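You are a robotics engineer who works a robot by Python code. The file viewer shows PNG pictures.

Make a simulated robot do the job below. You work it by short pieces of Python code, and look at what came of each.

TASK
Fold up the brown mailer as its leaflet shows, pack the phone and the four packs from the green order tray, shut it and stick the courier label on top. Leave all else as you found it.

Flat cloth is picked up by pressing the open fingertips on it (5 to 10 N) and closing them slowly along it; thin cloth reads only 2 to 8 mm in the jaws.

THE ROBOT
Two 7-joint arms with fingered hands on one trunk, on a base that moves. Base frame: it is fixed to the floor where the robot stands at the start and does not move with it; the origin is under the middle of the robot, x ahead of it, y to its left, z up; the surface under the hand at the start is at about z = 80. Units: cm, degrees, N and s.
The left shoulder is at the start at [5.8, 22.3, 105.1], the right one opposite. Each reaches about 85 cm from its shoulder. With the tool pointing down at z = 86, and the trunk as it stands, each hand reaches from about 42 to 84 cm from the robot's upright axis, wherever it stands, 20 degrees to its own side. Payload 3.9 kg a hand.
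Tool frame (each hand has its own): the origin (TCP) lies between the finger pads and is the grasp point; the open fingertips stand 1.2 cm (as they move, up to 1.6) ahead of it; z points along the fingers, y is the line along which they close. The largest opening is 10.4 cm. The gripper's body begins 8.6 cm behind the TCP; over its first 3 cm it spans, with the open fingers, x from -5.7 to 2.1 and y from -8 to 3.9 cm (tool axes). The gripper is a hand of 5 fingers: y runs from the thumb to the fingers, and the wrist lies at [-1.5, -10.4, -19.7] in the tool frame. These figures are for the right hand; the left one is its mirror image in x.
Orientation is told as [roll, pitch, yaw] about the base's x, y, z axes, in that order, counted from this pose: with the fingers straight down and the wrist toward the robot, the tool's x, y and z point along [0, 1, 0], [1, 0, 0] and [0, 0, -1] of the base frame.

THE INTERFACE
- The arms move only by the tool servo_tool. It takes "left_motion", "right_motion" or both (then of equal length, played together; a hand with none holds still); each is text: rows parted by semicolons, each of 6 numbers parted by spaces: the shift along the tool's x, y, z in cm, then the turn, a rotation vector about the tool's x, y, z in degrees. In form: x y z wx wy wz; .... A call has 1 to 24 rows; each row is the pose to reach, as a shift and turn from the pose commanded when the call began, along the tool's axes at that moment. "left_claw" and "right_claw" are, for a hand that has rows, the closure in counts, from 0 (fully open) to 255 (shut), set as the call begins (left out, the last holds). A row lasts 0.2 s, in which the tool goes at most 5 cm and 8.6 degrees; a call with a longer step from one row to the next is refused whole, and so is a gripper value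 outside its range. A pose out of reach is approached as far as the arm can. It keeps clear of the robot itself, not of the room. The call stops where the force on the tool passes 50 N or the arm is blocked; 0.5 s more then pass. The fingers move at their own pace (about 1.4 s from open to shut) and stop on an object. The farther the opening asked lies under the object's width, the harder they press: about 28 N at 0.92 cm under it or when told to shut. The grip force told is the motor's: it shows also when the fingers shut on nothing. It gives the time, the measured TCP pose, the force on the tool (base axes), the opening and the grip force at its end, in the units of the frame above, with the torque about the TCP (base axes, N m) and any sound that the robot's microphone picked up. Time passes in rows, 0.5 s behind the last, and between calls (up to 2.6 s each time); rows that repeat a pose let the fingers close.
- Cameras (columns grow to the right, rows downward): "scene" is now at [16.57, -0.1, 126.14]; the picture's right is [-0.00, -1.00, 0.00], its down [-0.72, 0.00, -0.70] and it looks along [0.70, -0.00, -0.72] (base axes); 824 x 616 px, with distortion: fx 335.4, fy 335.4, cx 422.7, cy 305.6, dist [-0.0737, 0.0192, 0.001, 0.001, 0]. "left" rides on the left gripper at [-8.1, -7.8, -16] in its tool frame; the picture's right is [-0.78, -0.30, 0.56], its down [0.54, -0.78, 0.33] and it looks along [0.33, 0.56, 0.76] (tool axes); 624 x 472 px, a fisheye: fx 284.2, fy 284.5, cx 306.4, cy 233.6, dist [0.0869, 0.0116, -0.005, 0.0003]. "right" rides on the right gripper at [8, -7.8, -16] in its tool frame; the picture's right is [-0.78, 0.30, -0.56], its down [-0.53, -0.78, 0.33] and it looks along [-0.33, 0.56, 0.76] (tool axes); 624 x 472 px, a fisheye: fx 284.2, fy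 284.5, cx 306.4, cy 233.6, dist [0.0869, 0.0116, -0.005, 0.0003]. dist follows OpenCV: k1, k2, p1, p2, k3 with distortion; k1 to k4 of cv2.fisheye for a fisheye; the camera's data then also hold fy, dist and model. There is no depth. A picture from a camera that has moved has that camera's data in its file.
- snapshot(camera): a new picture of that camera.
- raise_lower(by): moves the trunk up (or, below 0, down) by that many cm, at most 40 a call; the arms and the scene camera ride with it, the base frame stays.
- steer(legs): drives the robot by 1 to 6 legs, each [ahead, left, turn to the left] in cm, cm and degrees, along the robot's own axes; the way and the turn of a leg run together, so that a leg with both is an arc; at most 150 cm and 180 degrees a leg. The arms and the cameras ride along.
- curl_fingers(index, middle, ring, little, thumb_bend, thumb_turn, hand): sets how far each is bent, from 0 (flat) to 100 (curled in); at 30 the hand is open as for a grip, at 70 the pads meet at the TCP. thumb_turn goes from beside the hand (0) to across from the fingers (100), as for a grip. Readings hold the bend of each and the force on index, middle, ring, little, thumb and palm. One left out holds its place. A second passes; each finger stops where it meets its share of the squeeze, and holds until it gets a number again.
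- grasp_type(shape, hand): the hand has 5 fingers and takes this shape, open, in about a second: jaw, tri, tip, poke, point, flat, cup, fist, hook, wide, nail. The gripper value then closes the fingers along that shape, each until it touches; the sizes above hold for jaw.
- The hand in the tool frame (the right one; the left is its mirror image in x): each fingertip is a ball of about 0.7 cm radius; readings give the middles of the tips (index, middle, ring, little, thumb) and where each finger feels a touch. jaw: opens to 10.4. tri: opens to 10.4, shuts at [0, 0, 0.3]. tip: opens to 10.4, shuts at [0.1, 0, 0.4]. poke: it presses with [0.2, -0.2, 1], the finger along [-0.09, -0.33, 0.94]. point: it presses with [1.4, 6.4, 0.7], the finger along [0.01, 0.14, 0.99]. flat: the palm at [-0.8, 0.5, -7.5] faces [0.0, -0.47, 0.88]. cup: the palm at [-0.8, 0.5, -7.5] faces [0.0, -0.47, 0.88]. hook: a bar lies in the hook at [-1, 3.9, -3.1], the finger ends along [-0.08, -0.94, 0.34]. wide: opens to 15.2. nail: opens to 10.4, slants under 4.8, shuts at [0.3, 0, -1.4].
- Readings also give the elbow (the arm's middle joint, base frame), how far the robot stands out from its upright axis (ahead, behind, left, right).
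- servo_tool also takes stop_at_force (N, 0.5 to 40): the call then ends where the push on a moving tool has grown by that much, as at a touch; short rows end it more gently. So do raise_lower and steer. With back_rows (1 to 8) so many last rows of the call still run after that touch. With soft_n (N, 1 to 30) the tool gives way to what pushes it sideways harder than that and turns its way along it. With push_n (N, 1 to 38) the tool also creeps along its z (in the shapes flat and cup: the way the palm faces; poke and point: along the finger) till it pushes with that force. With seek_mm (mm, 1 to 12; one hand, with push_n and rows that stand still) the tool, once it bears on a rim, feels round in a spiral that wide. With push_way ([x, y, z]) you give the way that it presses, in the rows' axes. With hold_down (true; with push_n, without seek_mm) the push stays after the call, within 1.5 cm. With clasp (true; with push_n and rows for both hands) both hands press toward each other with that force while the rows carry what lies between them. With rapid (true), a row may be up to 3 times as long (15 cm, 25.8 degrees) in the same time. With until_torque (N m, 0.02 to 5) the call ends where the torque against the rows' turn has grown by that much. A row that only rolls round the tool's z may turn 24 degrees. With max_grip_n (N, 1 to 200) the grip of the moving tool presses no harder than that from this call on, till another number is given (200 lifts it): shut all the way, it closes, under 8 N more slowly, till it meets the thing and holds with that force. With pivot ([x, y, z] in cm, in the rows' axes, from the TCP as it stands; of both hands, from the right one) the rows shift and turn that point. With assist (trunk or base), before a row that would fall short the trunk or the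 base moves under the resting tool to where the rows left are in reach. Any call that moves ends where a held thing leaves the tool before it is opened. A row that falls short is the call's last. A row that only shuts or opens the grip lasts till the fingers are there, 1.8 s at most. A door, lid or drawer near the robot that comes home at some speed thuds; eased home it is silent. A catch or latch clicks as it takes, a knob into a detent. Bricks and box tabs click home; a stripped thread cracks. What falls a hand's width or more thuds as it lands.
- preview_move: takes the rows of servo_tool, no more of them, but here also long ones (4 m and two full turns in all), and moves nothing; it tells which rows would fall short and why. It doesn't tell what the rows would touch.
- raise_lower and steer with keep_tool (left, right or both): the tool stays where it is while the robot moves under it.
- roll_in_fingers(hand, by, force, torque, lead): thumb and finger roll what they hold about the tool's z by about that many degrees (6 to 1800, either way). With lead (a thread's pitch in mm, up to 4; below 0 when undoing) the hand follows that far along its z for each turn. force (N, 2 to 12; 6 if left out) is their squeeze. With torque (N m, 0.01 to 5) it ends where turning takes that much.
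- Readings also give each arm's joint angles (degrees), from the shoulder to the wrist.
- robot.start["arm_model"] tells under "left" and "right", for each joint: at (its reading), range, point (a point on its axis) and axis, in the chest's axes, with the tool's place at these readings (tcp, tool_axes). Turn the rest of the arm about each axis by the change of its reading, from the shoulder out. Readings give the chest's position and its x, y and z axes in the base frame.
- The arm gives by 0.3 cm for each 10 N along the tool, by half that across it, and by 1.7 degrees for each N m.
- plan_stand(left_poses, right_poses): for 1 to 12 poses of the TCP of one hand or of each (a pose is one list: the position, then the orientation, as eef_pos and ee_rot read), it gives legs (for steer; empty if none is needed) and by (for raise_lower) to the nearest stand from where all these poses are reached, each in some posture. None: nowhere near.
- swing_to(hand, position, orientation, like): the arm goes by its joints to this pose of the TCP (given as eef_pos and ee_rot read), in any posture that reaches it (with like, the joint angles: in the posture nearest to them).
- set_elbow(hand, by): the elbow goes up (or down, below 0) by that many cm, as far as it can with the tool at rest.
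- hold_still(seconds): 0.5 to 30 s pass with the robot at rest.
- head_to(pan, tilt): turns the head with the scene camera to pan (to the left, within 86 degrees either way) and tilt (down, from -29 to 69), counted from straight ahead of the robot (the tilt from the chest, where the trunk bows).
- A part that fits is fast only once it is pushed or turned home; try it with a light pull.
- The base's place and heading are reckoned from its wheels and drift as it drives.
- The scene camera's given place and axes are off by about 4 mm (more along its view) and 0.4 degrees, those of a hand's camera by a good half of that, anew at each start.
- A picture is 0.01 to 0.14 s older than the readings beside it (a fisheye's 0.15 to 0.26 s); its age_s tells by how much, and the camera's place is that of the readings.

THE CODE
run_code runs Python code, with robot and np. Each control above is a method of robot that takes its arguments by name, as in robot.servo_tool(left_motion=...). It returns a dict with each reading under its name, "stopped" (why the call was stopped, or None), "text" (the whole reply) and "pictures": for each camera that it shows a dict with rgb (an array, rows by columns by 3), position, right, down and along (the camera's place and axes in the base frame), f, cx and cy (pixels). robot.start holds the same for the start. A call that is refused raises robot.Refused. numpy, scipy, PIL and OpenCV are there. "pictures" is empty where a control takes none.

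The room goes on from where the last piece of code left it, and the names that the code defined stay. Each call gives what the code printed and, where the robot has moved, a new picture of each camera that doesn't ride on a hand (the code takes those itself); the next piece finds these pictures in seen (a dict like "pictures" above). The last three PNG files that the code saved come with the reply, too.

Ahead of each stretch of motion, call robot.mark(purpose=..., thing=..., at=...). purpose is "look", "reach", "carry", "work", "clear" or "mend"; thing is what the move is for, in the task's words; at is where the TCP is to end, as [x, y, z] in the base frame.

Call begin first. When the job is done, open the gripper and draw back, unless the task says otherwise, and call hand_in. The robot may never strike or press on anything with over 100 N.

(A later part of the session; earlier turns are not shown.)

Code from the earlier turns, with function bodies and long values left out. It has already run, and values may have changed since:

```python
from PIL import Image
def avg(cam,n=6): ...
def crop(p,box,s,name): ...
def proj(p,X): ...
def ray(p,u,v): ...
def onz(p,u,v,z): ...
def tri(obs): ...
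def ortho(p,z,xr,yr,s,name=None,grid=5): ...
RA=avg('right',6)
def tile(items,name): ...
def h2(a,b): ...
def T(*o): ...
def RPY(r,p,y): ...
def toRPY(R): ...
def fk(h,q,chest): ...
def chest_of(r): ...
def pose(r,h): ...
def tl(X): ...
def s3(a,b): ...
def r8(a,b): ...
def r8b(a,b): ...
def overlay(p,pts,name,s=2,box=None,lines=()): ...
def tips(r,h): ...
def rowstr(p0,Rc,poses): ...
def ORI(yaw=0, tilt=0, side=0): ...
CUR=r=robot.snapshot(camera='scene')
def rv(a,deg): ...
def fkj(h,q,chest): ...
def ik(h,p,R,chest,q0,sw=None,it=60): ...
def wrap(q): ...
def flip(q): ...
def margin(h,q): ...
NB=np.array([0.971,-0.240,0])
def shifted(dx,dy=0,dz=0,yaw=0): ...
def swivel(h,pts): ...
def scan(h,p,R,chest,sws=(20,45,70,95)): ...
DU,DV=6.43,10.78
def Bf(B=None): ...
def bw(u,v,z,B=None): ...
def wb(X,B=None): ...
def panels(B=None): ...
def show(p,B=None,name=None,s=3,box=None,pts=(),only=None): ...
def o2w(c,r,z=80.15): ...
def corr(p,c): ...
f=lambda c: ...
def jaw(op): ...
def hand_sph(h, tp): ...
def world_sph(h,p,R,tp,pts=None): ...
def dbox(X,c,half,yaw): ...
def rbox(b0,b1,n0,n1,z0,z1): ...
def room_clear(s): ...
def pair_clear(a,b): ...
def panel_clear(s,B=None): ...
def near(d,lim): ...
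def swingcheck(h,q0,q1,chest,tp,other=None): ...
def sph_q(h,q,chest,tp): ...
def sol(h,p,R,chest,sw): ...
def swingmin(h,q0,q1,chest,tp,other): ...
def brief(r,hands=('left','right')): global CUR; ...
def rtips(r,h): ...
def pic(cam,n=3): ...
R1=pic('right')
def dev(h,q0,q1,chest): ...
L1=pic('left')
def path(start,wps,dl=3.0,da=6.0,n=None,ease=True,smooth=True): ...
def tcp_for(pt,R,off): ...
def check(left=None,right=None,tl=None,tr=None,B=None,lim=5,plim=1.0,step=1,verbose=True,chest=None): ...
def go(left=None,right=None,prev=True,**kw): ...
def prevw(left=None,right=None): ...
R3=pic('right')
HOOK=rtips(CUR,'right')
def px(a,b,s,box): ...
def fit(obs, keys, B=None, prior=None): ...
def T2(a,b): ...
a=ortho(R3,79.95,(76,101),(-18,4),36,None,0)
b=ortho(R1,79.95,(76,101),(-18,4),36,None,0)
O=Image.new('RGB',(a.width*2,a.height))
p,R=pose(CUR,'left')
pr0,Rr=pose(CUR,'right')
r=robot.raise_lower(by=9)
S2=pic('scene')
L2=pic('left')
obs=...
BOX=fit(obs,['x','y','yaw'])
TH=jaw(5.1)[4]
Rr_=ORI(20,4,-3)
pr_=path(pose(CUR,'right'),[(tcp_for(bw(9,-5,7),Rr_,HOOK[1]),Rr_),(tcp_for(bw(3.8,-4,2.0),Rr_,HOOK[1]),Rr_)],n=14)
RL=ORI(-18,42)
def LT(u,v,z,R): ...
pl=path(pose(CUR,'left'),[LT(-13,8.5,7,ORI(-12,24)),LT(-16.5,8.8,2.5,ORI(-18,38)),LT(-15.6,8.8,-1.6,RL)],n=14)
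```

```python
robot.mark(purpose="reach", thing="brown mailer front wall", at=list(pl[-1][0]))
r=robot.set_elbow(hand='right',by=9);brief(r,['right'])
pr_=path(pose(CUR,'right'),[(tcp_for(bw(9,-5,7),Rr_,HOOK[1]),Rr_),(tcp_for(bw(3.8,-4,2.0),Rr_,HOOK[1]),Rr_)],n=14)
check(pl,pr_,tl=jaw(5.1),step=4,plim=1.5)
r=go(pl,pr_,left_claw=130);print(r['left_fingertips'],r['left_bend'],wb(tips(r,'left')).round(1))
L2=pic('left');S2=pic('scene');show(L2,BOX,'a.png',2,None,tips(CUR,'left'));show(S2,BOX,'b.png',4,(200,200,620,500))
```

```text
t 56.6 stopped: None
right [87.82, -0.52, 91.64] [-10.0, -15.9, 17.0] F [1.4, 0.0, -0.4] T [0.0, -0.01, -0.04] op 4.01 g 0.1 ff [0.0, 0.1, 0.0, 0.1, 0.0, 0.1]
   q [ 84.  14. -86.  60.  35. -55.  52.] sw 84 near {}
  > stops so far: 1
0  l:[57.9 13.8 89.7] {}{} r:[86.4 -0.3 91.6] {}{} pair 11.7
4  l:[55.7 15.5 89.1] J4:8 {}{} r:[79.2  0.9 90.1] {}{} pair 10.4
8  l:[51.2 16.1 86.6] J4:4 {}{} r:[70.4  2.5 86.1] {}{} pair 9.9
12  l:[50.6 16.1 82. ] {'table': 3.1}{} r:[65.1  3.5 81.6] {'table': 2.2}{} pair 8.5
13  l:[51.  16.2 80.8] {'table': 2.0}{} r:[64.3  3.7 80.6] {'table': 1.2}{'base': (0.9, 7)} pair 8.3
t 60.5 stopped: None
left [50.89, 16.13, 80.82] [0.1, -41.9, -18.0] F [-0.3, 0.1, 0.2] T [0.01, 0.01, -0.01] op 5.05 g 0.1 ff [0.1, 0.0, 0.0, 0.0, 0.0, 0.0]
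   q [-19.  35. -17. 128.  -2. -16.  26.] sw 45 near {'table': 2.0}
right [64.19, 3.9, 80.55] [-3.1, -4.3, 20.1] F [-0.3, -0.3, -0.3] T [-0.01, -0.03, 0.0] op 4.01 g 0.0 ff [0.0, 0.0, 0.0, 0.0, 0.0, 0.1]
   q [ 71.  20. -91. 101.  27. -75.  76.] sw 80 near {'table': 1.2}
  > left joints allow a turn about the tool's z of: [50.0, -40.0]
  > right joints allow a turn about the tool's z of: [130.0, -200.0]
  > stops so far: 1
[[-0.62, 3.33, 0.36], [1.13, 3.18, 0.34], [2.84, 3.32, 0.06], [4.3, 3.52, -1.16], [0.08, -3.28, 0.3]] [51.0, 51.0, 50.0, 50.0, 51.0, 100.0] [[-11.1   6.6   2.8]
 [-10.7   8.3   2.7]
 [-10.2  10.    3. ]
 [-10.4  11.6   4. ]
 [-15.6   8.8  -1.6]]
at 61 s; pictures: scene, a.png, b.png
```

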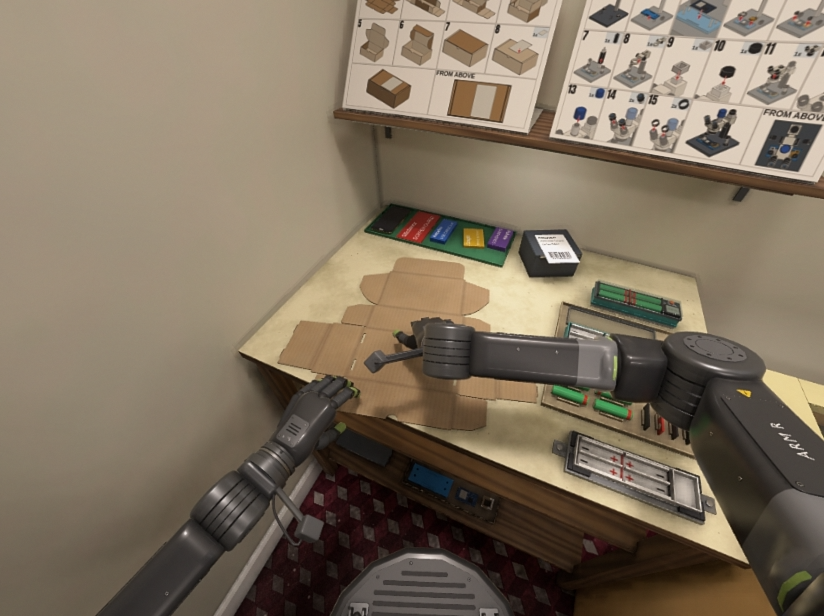

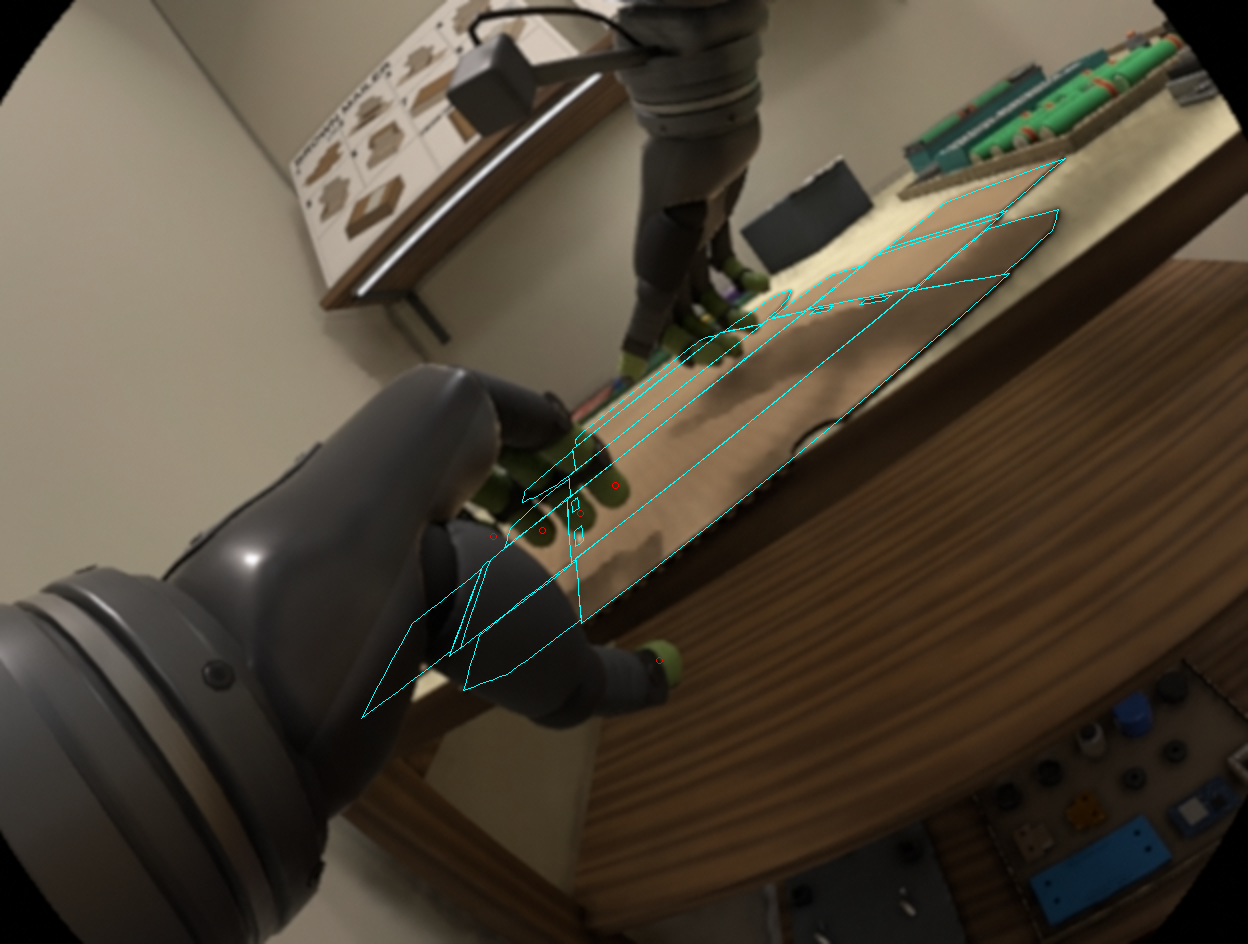

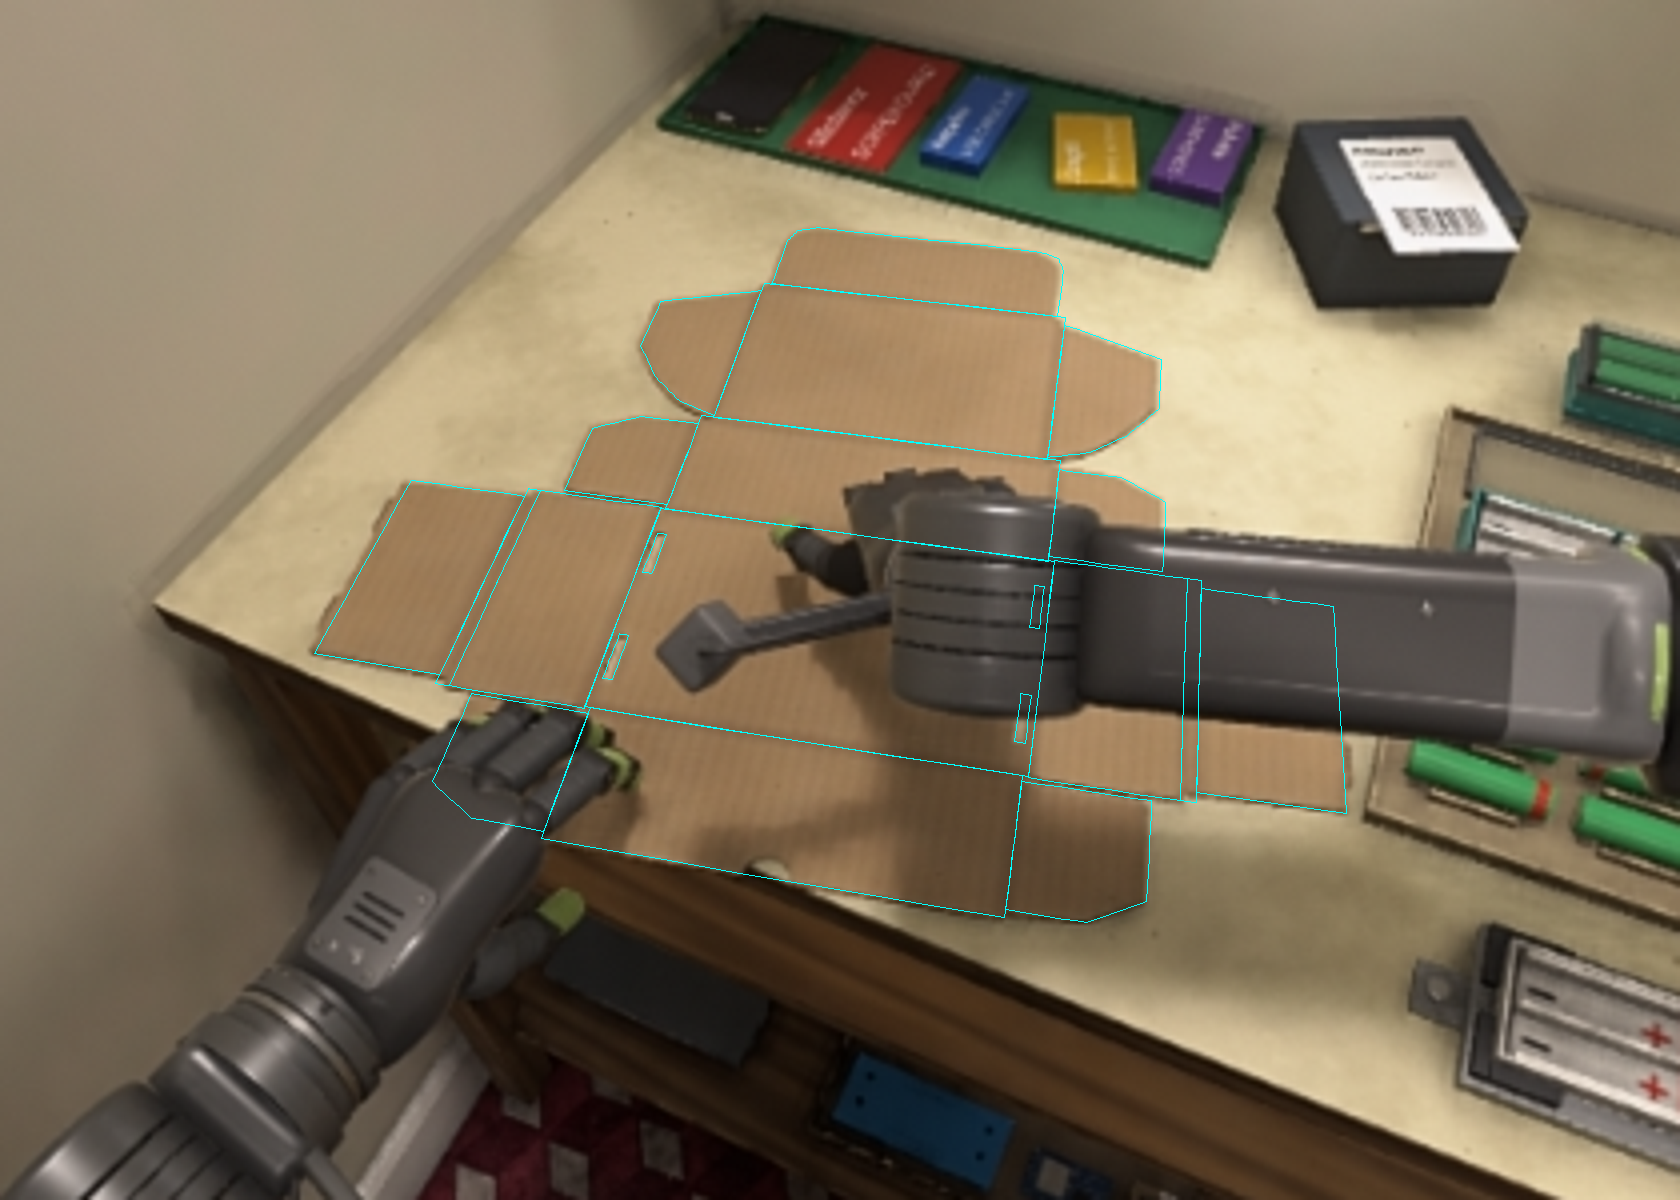

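```python
Lg=L2
robot.mark(purpose="work", thing="brown mailer front wall", at=list(bw(-3,8,8)))
p,R=pose(CUR,'right')
r=go(None,[(p+[0,0,-0.3*i],R) for i in range(1,7)],stop_at_force=4)
p,R=pose(CUR,'right')
r=go(None,[(p,R)]*4,push_n=15,push_way=list(R.T@[0,0,-1]),hold_down=True)
TH=np.array(CUR['left_fingertips'][4])
def arcF(th,rr,off=0.85):
    t=np.radians(th);return -DU-rr*np.cos(t)-off*np.sin(t),0.15+rr*np.sin(t)-off*np.cos(t)
wp=[LT(-13.0,8.8,-1.6,RL)]
for th,rr,tlt,v in [(0,6.4,42,8.8),(15,6.2,41,8.8),(30,5.9,39,8.7),(45,5.6,36,8.6),(60,5.4,33,8.5),(75,5.3,30,8.4),(90,5.3,27,8.3)]:
    u,z=arcF(th,rr);wp.append(LT(u,v,z,ORI(-16,tlt)))
pl=path(pose(CUR,'left'),wp,dl=1.0,n=16)
check(pl,None,step=5,plim=0)
r=go(pl);print(wb(tips(r,'left')).round(1))
L2=pic('left');S2=pic('scene');B1=dict(BOX,front=90);show(L2,B1,'a.png',2,None,tips(CUR,'left'));show(S2,B1,'b.png',4,(200,200,620,500))
```

```text
t 62.3 stopped: stopped in row 6 (right hand): the force on the tool changed by as much as was asked; the commanded pose now lies on the row's line, as far along as the tool got
right [64.11, 3.97, 79.72] [-3.2, -4.8, 20.0] F [0.3, -0.7, 2.5] T [0.03, -0.09, -0.04] op 4.0 g 0.1 ff [0.0, 2.7, 0.1, 0.0, 0.0, 0.1]
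   q [ 70.  20. -92. 100.  25. -74.  76.] sw 80 near {'table': 0.4}
  > right_touch: [-, [-0.56, 3.23, -0.32], -, -, -]
  > right joints allow a turn about the tool's z of: [130.0, -170.0]
  > stops so far: 1
  > stopped in row 6 (right hand): the force on the tool changed by as much as was asked; the commanded pose now lies on the row's line, as far along as the tool got
t 63.5 stopped: None
right [64.22, 4.03, 79.33] [-3.1, -5.2, 19.9] F [-0.5, -0.5, 12.2] T [0.08, -0.38, -0.02] op 3.95 g 0.0 ff [0.0, 12.5, 0.1, 0.1, 0.0, 0.1]
   q [ 70.  20. -92. 100.  24. -74.  76.] sw 80 near {'table': 0.2}
  > left_mean force: [-0.01, 0.19, -0.05]
  > right_mean force: [0.32, -0.56, 9.28]
  > right_touch: [-, [-0.62, 3.11, -0.63], -, -, -]
  > right joints allow a turn about the tool's z of: [140.0, -170.0]
  > stops so far: 1
0  l:[51.8 16.1 80.9] {'table': 2.0} pair 6.7
5  l:[53.8 16.2 82.5] {'table': 1.4} pair 5.4
10  l:[56.7 15.8 86.3] {'table': 3.5} pair 2.7
15  l:[59.8 15.5 87.2] {'table': 4.7} pair 3.1
t 67.2 stopped: None
left [59.71, 15.49, 87.17] [0.2, -26.8, -16.1] F [-3.9, 3.3, -1.6] T [0.04, 0.05, -0.06] op 4.96 g 0.0 ff [0.0, 0.1, 0.1, 0.1, 4.3, 0.1]
   q [ 15.  35. -27. 128.  17. -56.  24.] sw 42 near {'table': 4.8}
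  > left_touch: [-, -, -, -, [0.09, -2.82, 0.34]]
  > right_touch: [-, [-0.56, 3.45, -0.26], -, -, -]
  > left joints allow a turn about the tool's z of: [280.0, -70.0]
  > stops so far: 1
[[-1.8  6.   8.3]
 [-1.5  7.7  8.3]
 [-1.   9.4  8.6]
 [-1.  10.9  9.8]
 [-7.3  8.2  5.5]]
at 67 s; pictures: scene, a.png, b.png
```

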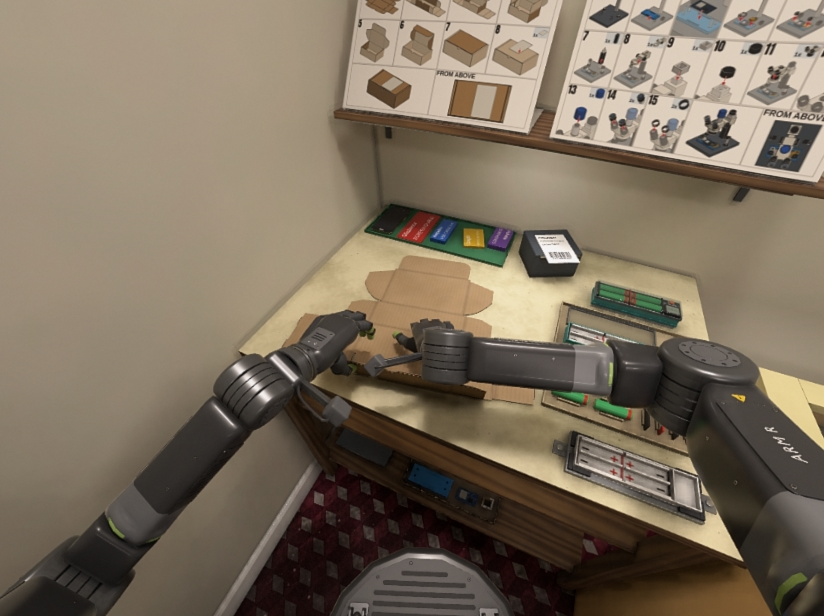

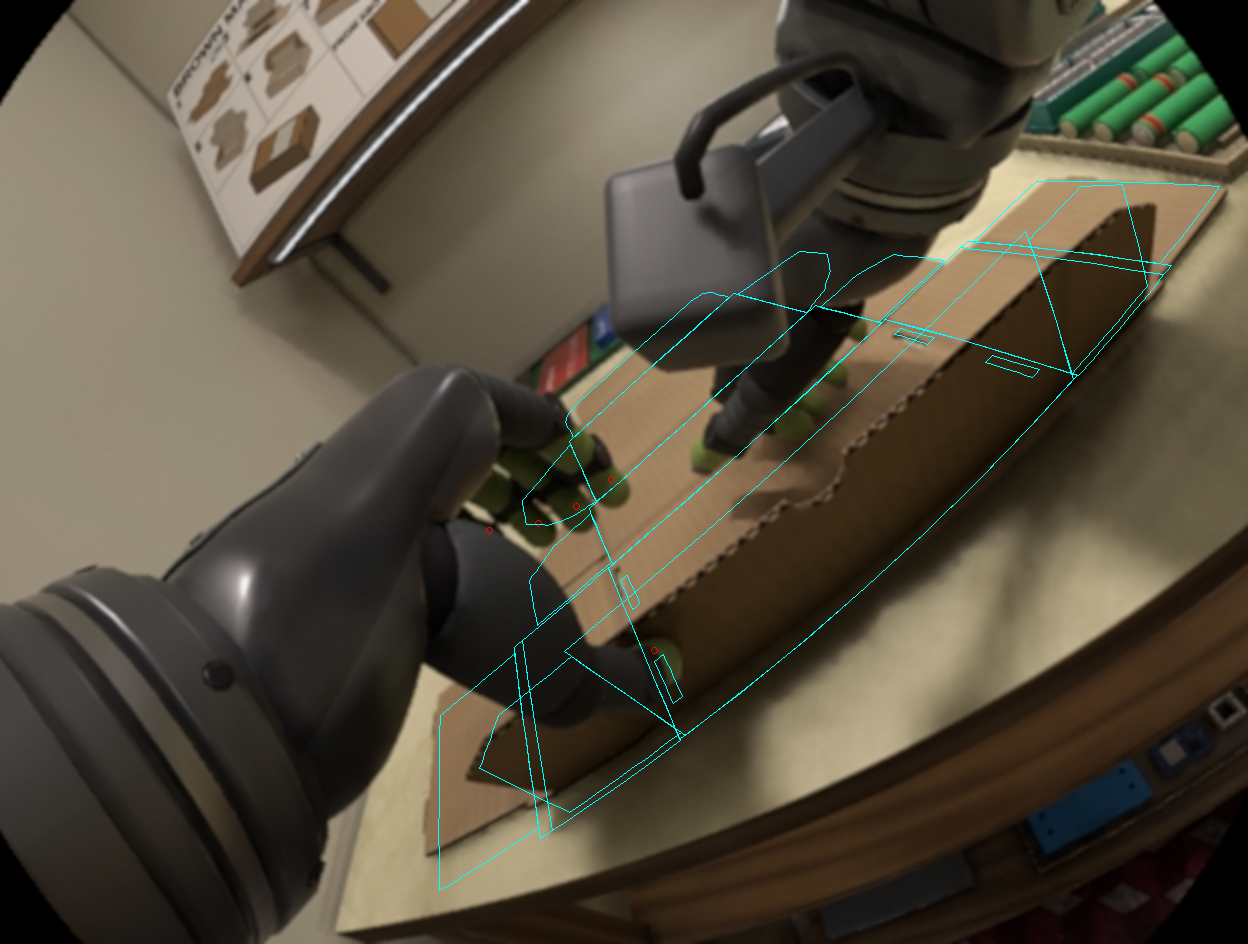

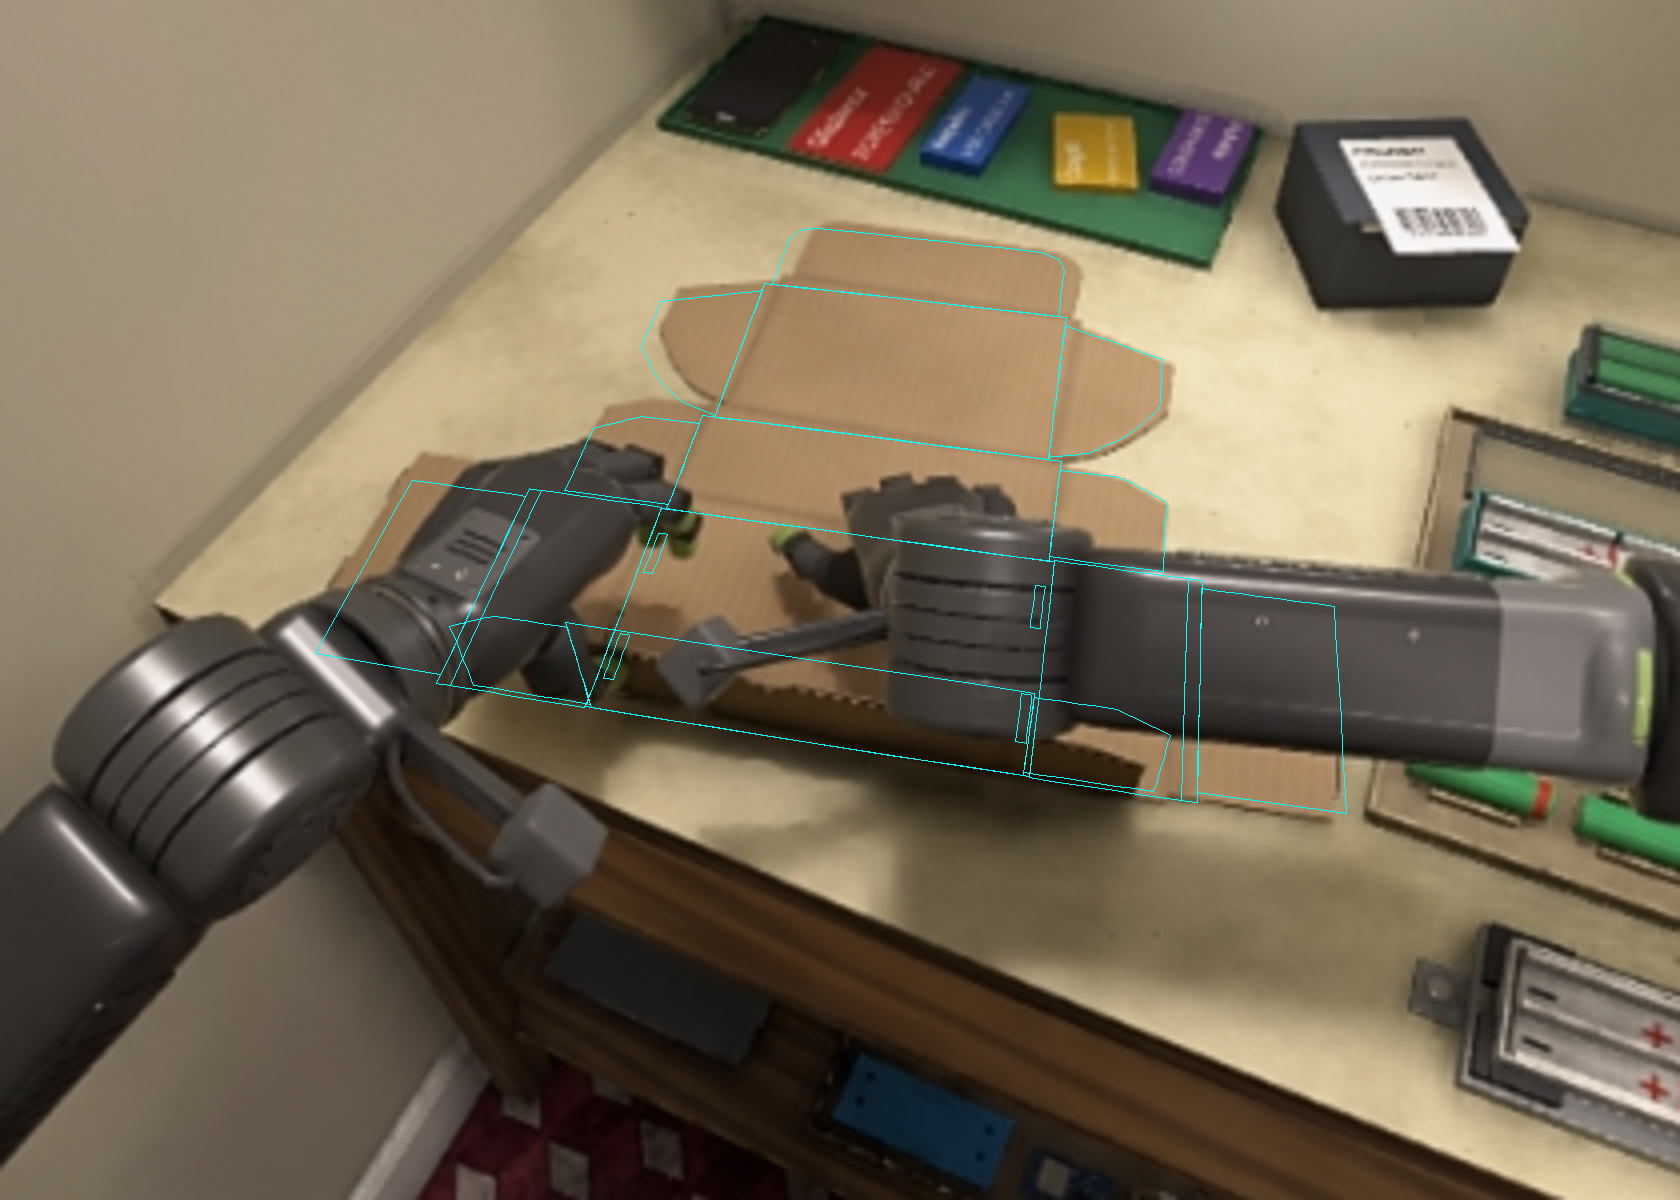

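```python
bx=(200,200)
obs=[(S2,px(a,b,4,bx),k,i) for a,b,k,i in [(679,289,'wingL',4),(1173,367,'wingR',4),(1168,415,'wingR',3),(421,453,'iL',2),(1335,819,'iR',3),(605,408,'ebL',2),(1145,768,'efR',2)]]
obs+=[(L2,px(a,b,2,(0,0)),k,i) for a,b,k,i in [(427,854,'iL',3),(1228,190,'iR',3),(1156,205,'efR',2),(468,773,'efL',2),(1126,207,'efR',3)]]
BOX=fit(obs,['x','y','yaw','front'],dict(BOX,front=75))
show(L2,BOX,'a.png',2,None,tips(CUR,'left'));print(wb(tips(CUR,'left')).round(1),wb(tips(CUR,'right')).round(1),CUR['right_contact_force'],CUR['right_finger forces'])
```

```text
{'x': 65.13, 'y': 8.34, 'yaw': -3.58, 'front': 72.17} res [[1.4, -0.6], [1.3, -0.8], [1.1, -0.6], [2.1, -0.3], [-0.9, 1.6], [1.0, 0.1], [0.8, 0.9], [2.1, 0.9], [-0.1, 2.7], [-0.3, -0.6], [1.6, 2.3], [-2.3, 1.1]]
[[-2.9  5.5  8.3]
 [-2.7  7.3  8.3]
 [-2.3  8.9  8.6]
 [-2.4 10.4  9.8]
 [-8.5  7.4  5.5]] [[ 1.9 -2.3  1.6]
 [ 3.3 -3.8  0.9]
 [ 3.3 -5.8  1.6]
 [ 2.8 -7.8  3.1]
 [ 1.4  2.   4. ]] [3.5, -0.4, 12.7] [0.0, 13.1, 0.1, 0.0, 0.1, 0.0]
at 67 s; pictures: a.png
```

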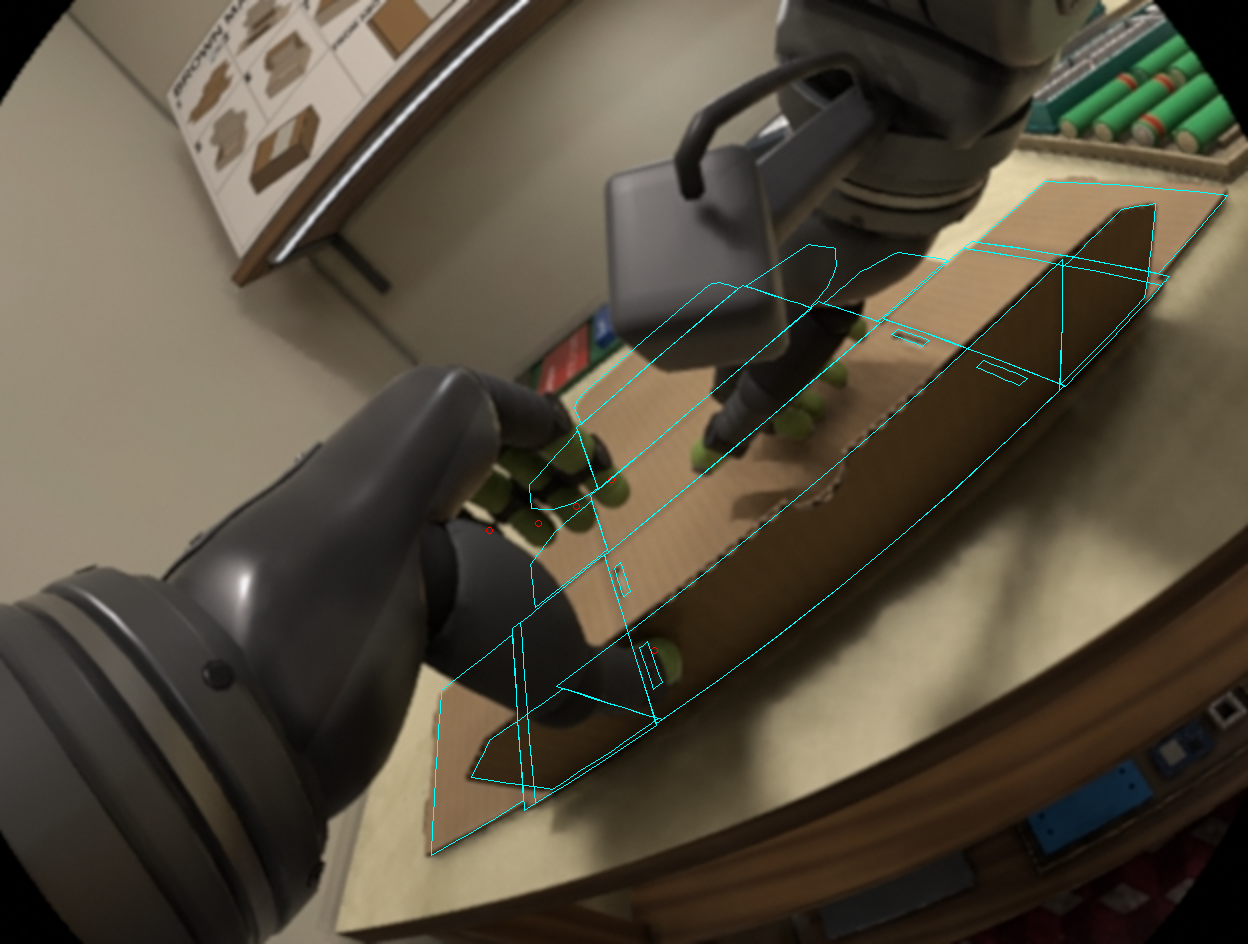

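```python
p,R=pose(CUR,'right')
r=go(None,[(p,R)]*5,push_n=29,push_way=list(R.T@[0,0,-1]),hold_down=True)
wp=[]
for th,rr,tlt,v in [(85,5.6,25,7.3),(100,5.6,21,7.2),(110,5.6,18,7.1),(120,5.6,15,7.0)]:
    u,z=arcF(th,rr);wp.append(LT(u,v,z,ORI(-18,tlt)))
pl=path(pose(CUR,'left'),wp,dl=1.0,n=8)
check(pl,None,step=3,plim=0)
r=go(pl+[pl[-1]]*2);print(wb(tips(r,'left')).round(1),r['right_contact_force'],r['right_finger forces'])
L2=pic('left');S2=pic('scene');B1=dict(BOX,front=118);show(L2,B1,'a.png',2,None,tips(CUR,'left'));show(S2,B1,'b.png',4,(200,200,620,500))
```

```text
t 68.8 stopped: None
right [64.69, 4.15, 79.28] [-3.0, -6.7, 19.8] F [6.3, -1.2, 27.9] T [0.15, -0.83, -0.09] op 3.94 g 0.0 ff [0.1, 29.0, 0.0, 0.0, 0.0, 0.1]
   q [ 69.  20. -92.  99.  22. -73.  77.] sw 79 near {'table': 0.3}
  > left_mean force: [-2.81, 2.22, -2.41]
  > left_touch: [-, -, -, -, [0.0, -2.75, 0.39]]
  > right_mean force: [6.08, 1.01, 22.13]
  > right_touch: [-, [-0.64, 3.21, -0.6], -, -, -]
  > right joints allow a turn about the tool's z of: [60.0, -60.0]
  > stops so far: 1
0  l:[59.9 15.3 87.3] {'table': 4.8} pair 3.1
3  l:[61.9 15.  87.3] {} pair 3.2
6  l:[63.8 14.6 86.8] {'table': 4.8} pair 1.8
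7  l:[64.1 14.6 86.6] {'table': 4.7} pair 1.6
t 71.3 stopped: None
left [63.97, 14.62, 86.77] [0.0, -14.8, -18.1] F [-6.8, 3.3, 2.9] T [0.08, 0.14, -0.05] op 5.2 g 0.0 ff [0.1, 0.0, 0.0, 0.1, 8.6, 0.0]
   q [ 32.  31. -33. 115.  29. -68.  19.] sw 42 near {'table': 4.8}
  > left_mean force: [-6.97, 2.55, 2.1]
  > left_touch: [-, -, -, -, [0.11, -3.17, 0.68]]
  > right_mean force: [7.89, -1.38, 30.24]
  > right_touch: [-, [-0.58, 3.21, -0.33], -, -, [2.46, -1.66, -7.44]]
  > left joints allow a turn about the tool's z of: [210.0, -90.0]
  > stops so far: 1
[[ 1.5  4.8  7.3]
 [ 1.8  6.5  7.3]
 [ 2.3  8.1  7.6]
 [ 2.5  9.6  8.8]
 [-4.7  7.1  5.6]] [8.6, -2.3, 29.0] [0.0, 27.1, 0.0, 0.0, 6.7, 0.0]
at 71 s; pictures: scene, a.png, b.png
```

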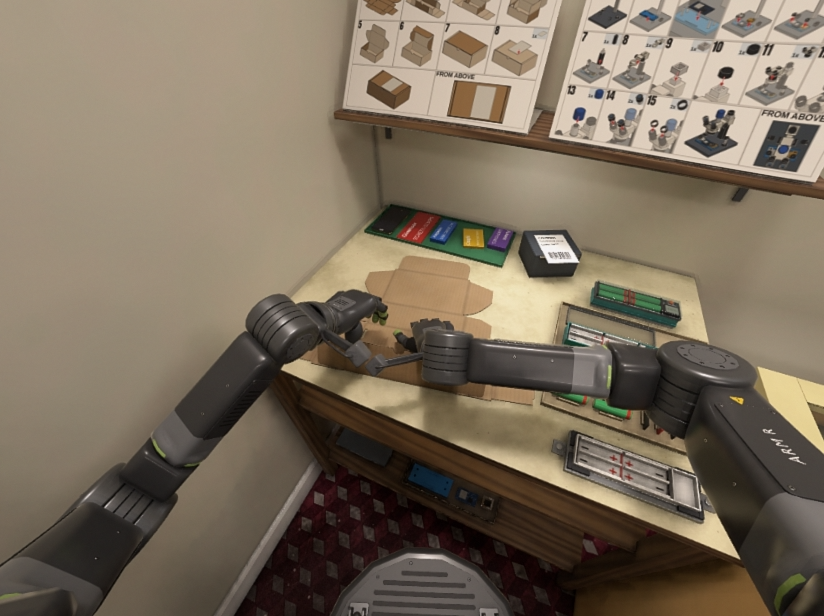

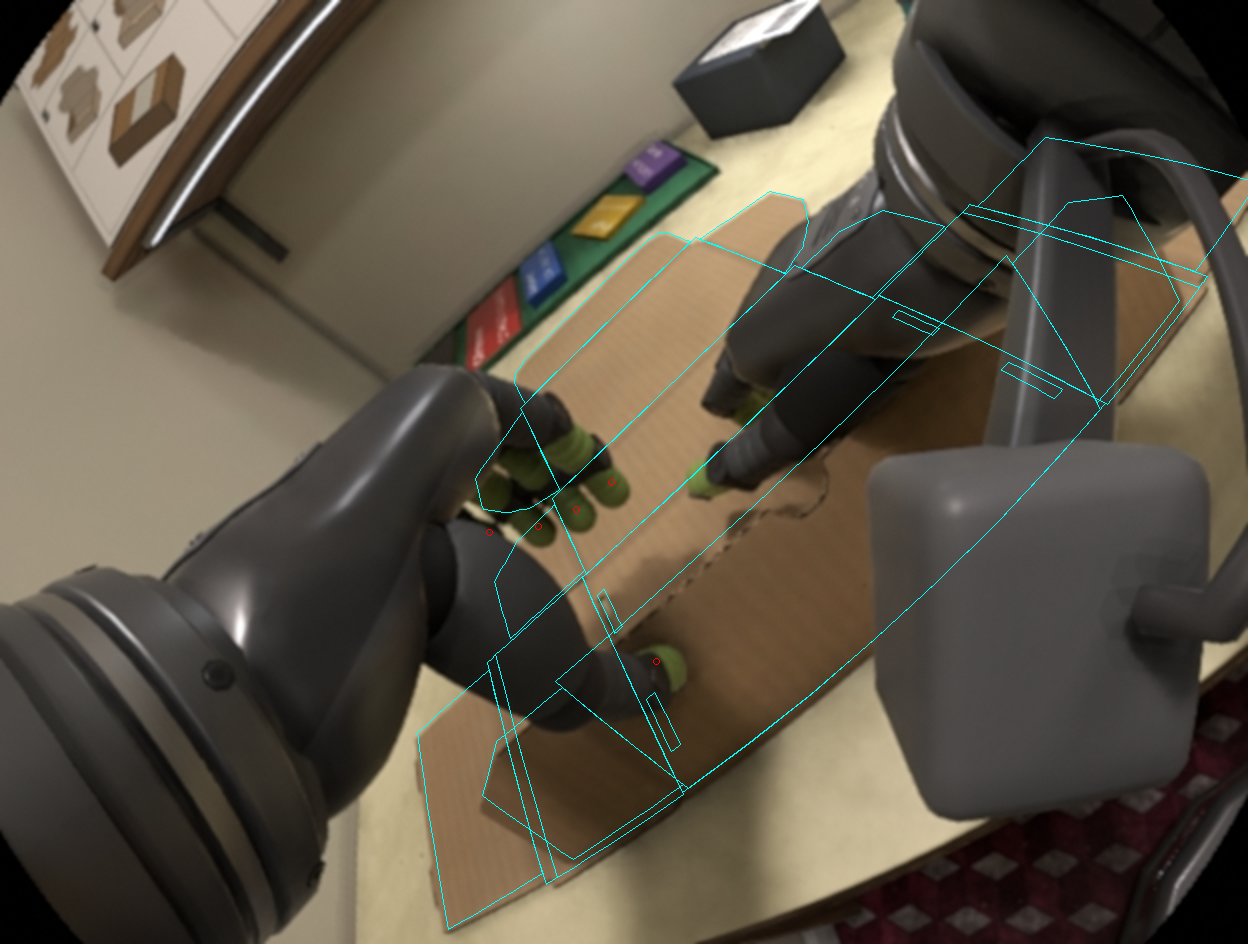

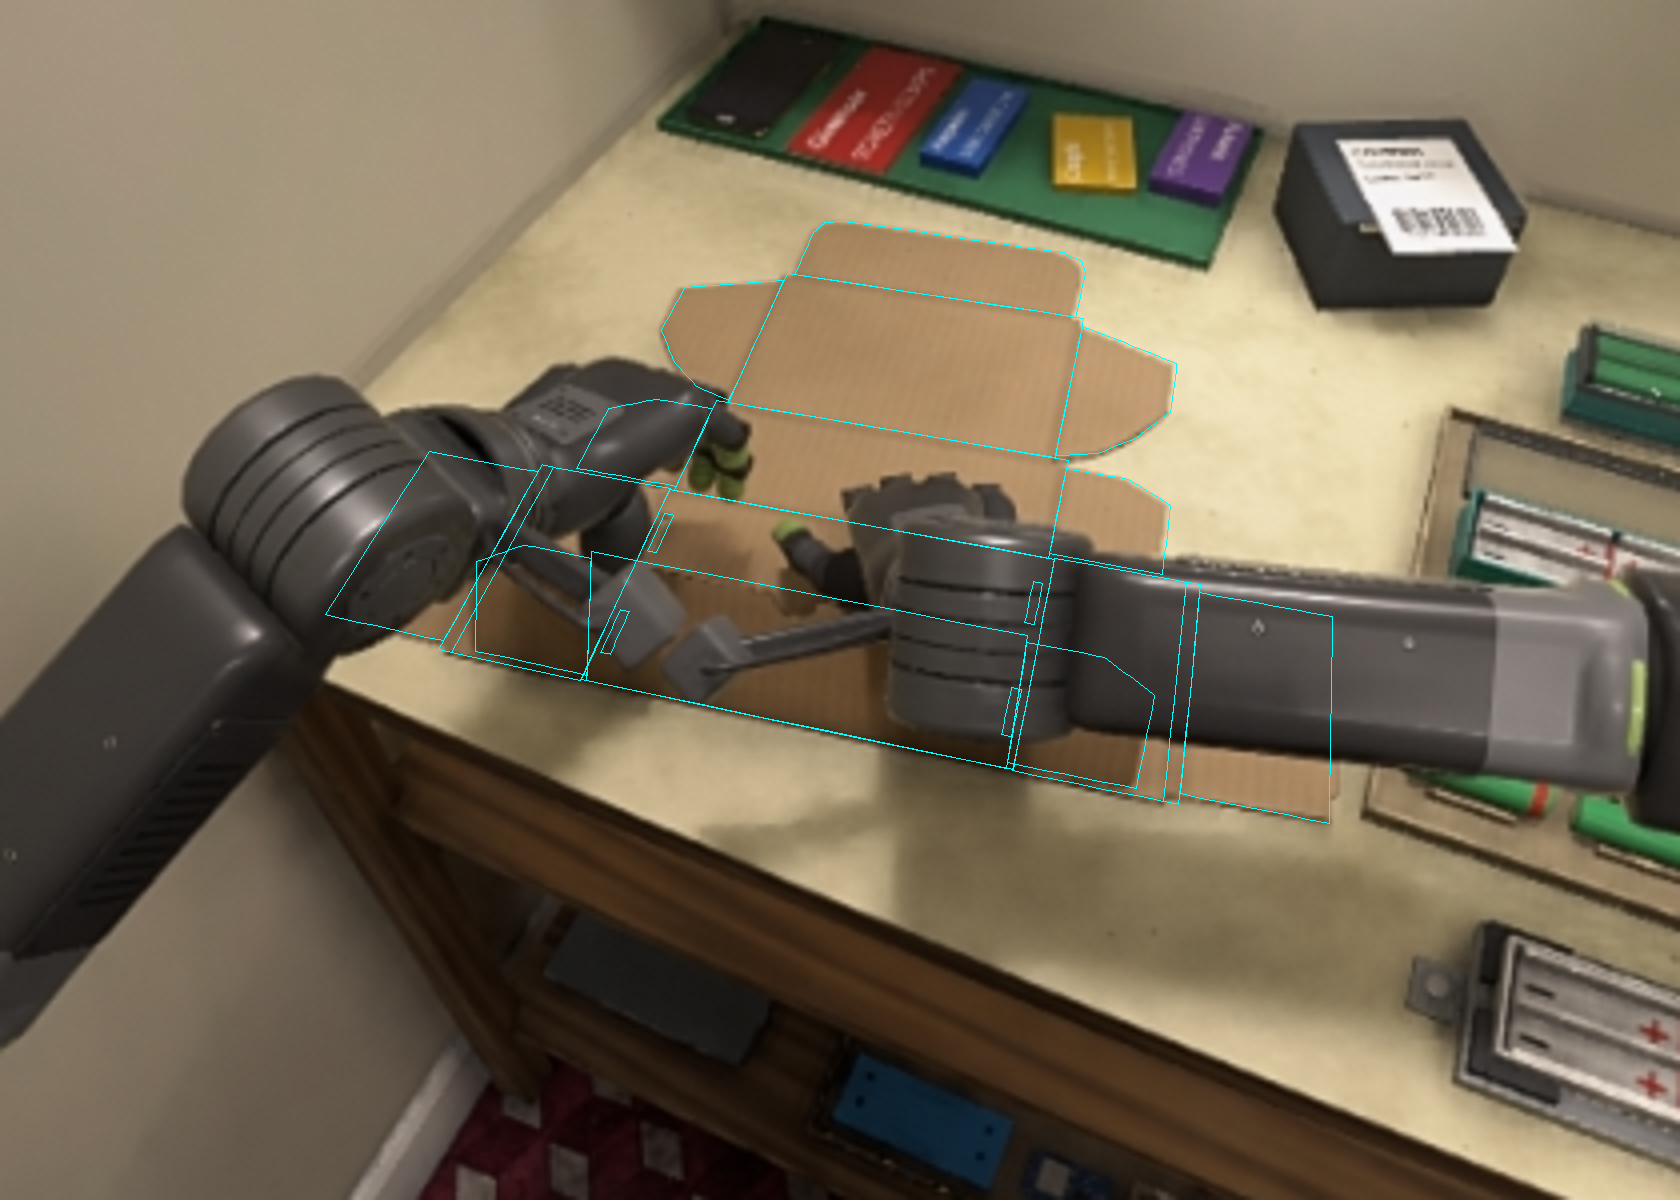

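```python
robot.mark(purpose="reach", thing="brown mailer front wall", at=list(bw(-7,6,7.5)))
pl=path(pose(CUR,'left'),[LT(-7.5,7.3,6.0,ORI(-18,14)),LT(-10.2,7.3,6.6,ORI(-17,10))],n=6)
check(pl,None,step=2,plim=0)
r=go(pl);print(wb(tips(r,'left')).round(1),r['right_contact_force'],r['right_finger forces'])
L2=pic('left');S2=pic('scene');B1=dict(BOX,front=90);show(L2,B1,'a.png',2,None,tips(CUR,'left'));show(S2,B1,'b.png',4,(200,200,620,500))
```

```text
0  l:[63.3 14.7 86.8] {'table': 4.9} pair 2.0
2  l:[61.2 15.  87.1] {} pair 3.4
4  l:[59.1 15.2 87.4] {} pair 3.3
5  l:[58.4 15.3 87.5] {} pair 3.1
t 73.9 stopped: None
left [58.75, 15.13, 87.32] [0.0, -10.4, -16.7] F [-0.9, 0.1, 0.1] T [-0.01, 0.0, 0.0] op 5.09 g 0.0 ff [0.0, 0.0, 0.0, 0.1, 0.5, 0.0]
   q [ 29.  34. -32. 124.  29. -78.  24.] sw 43 near {'table': 5.7}
  > left_touch: [-, -, -, -, [0.12, -2.62, 0.15]]
  > right_touch: [-, [-0.65, 3.3, -0.44], -, -, -]
  > left joints allow a turn about the tool's z of: [220.0, -80.0]
  > stops so far: 1
[[ -3.7   5.    7.6]
 [ -3.4   6.8   7.6]
 [ -3.    8.4   7.9]
 [ -2.6   9.8   9.1]
 [-10.    7.1   6.5]] [2.8, -1.8, 28.4] [0.1, 28.7, 0.0, 0.1, 0.0, 0.0]
at 74 s; pictures: scene, a.png, b.png
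```

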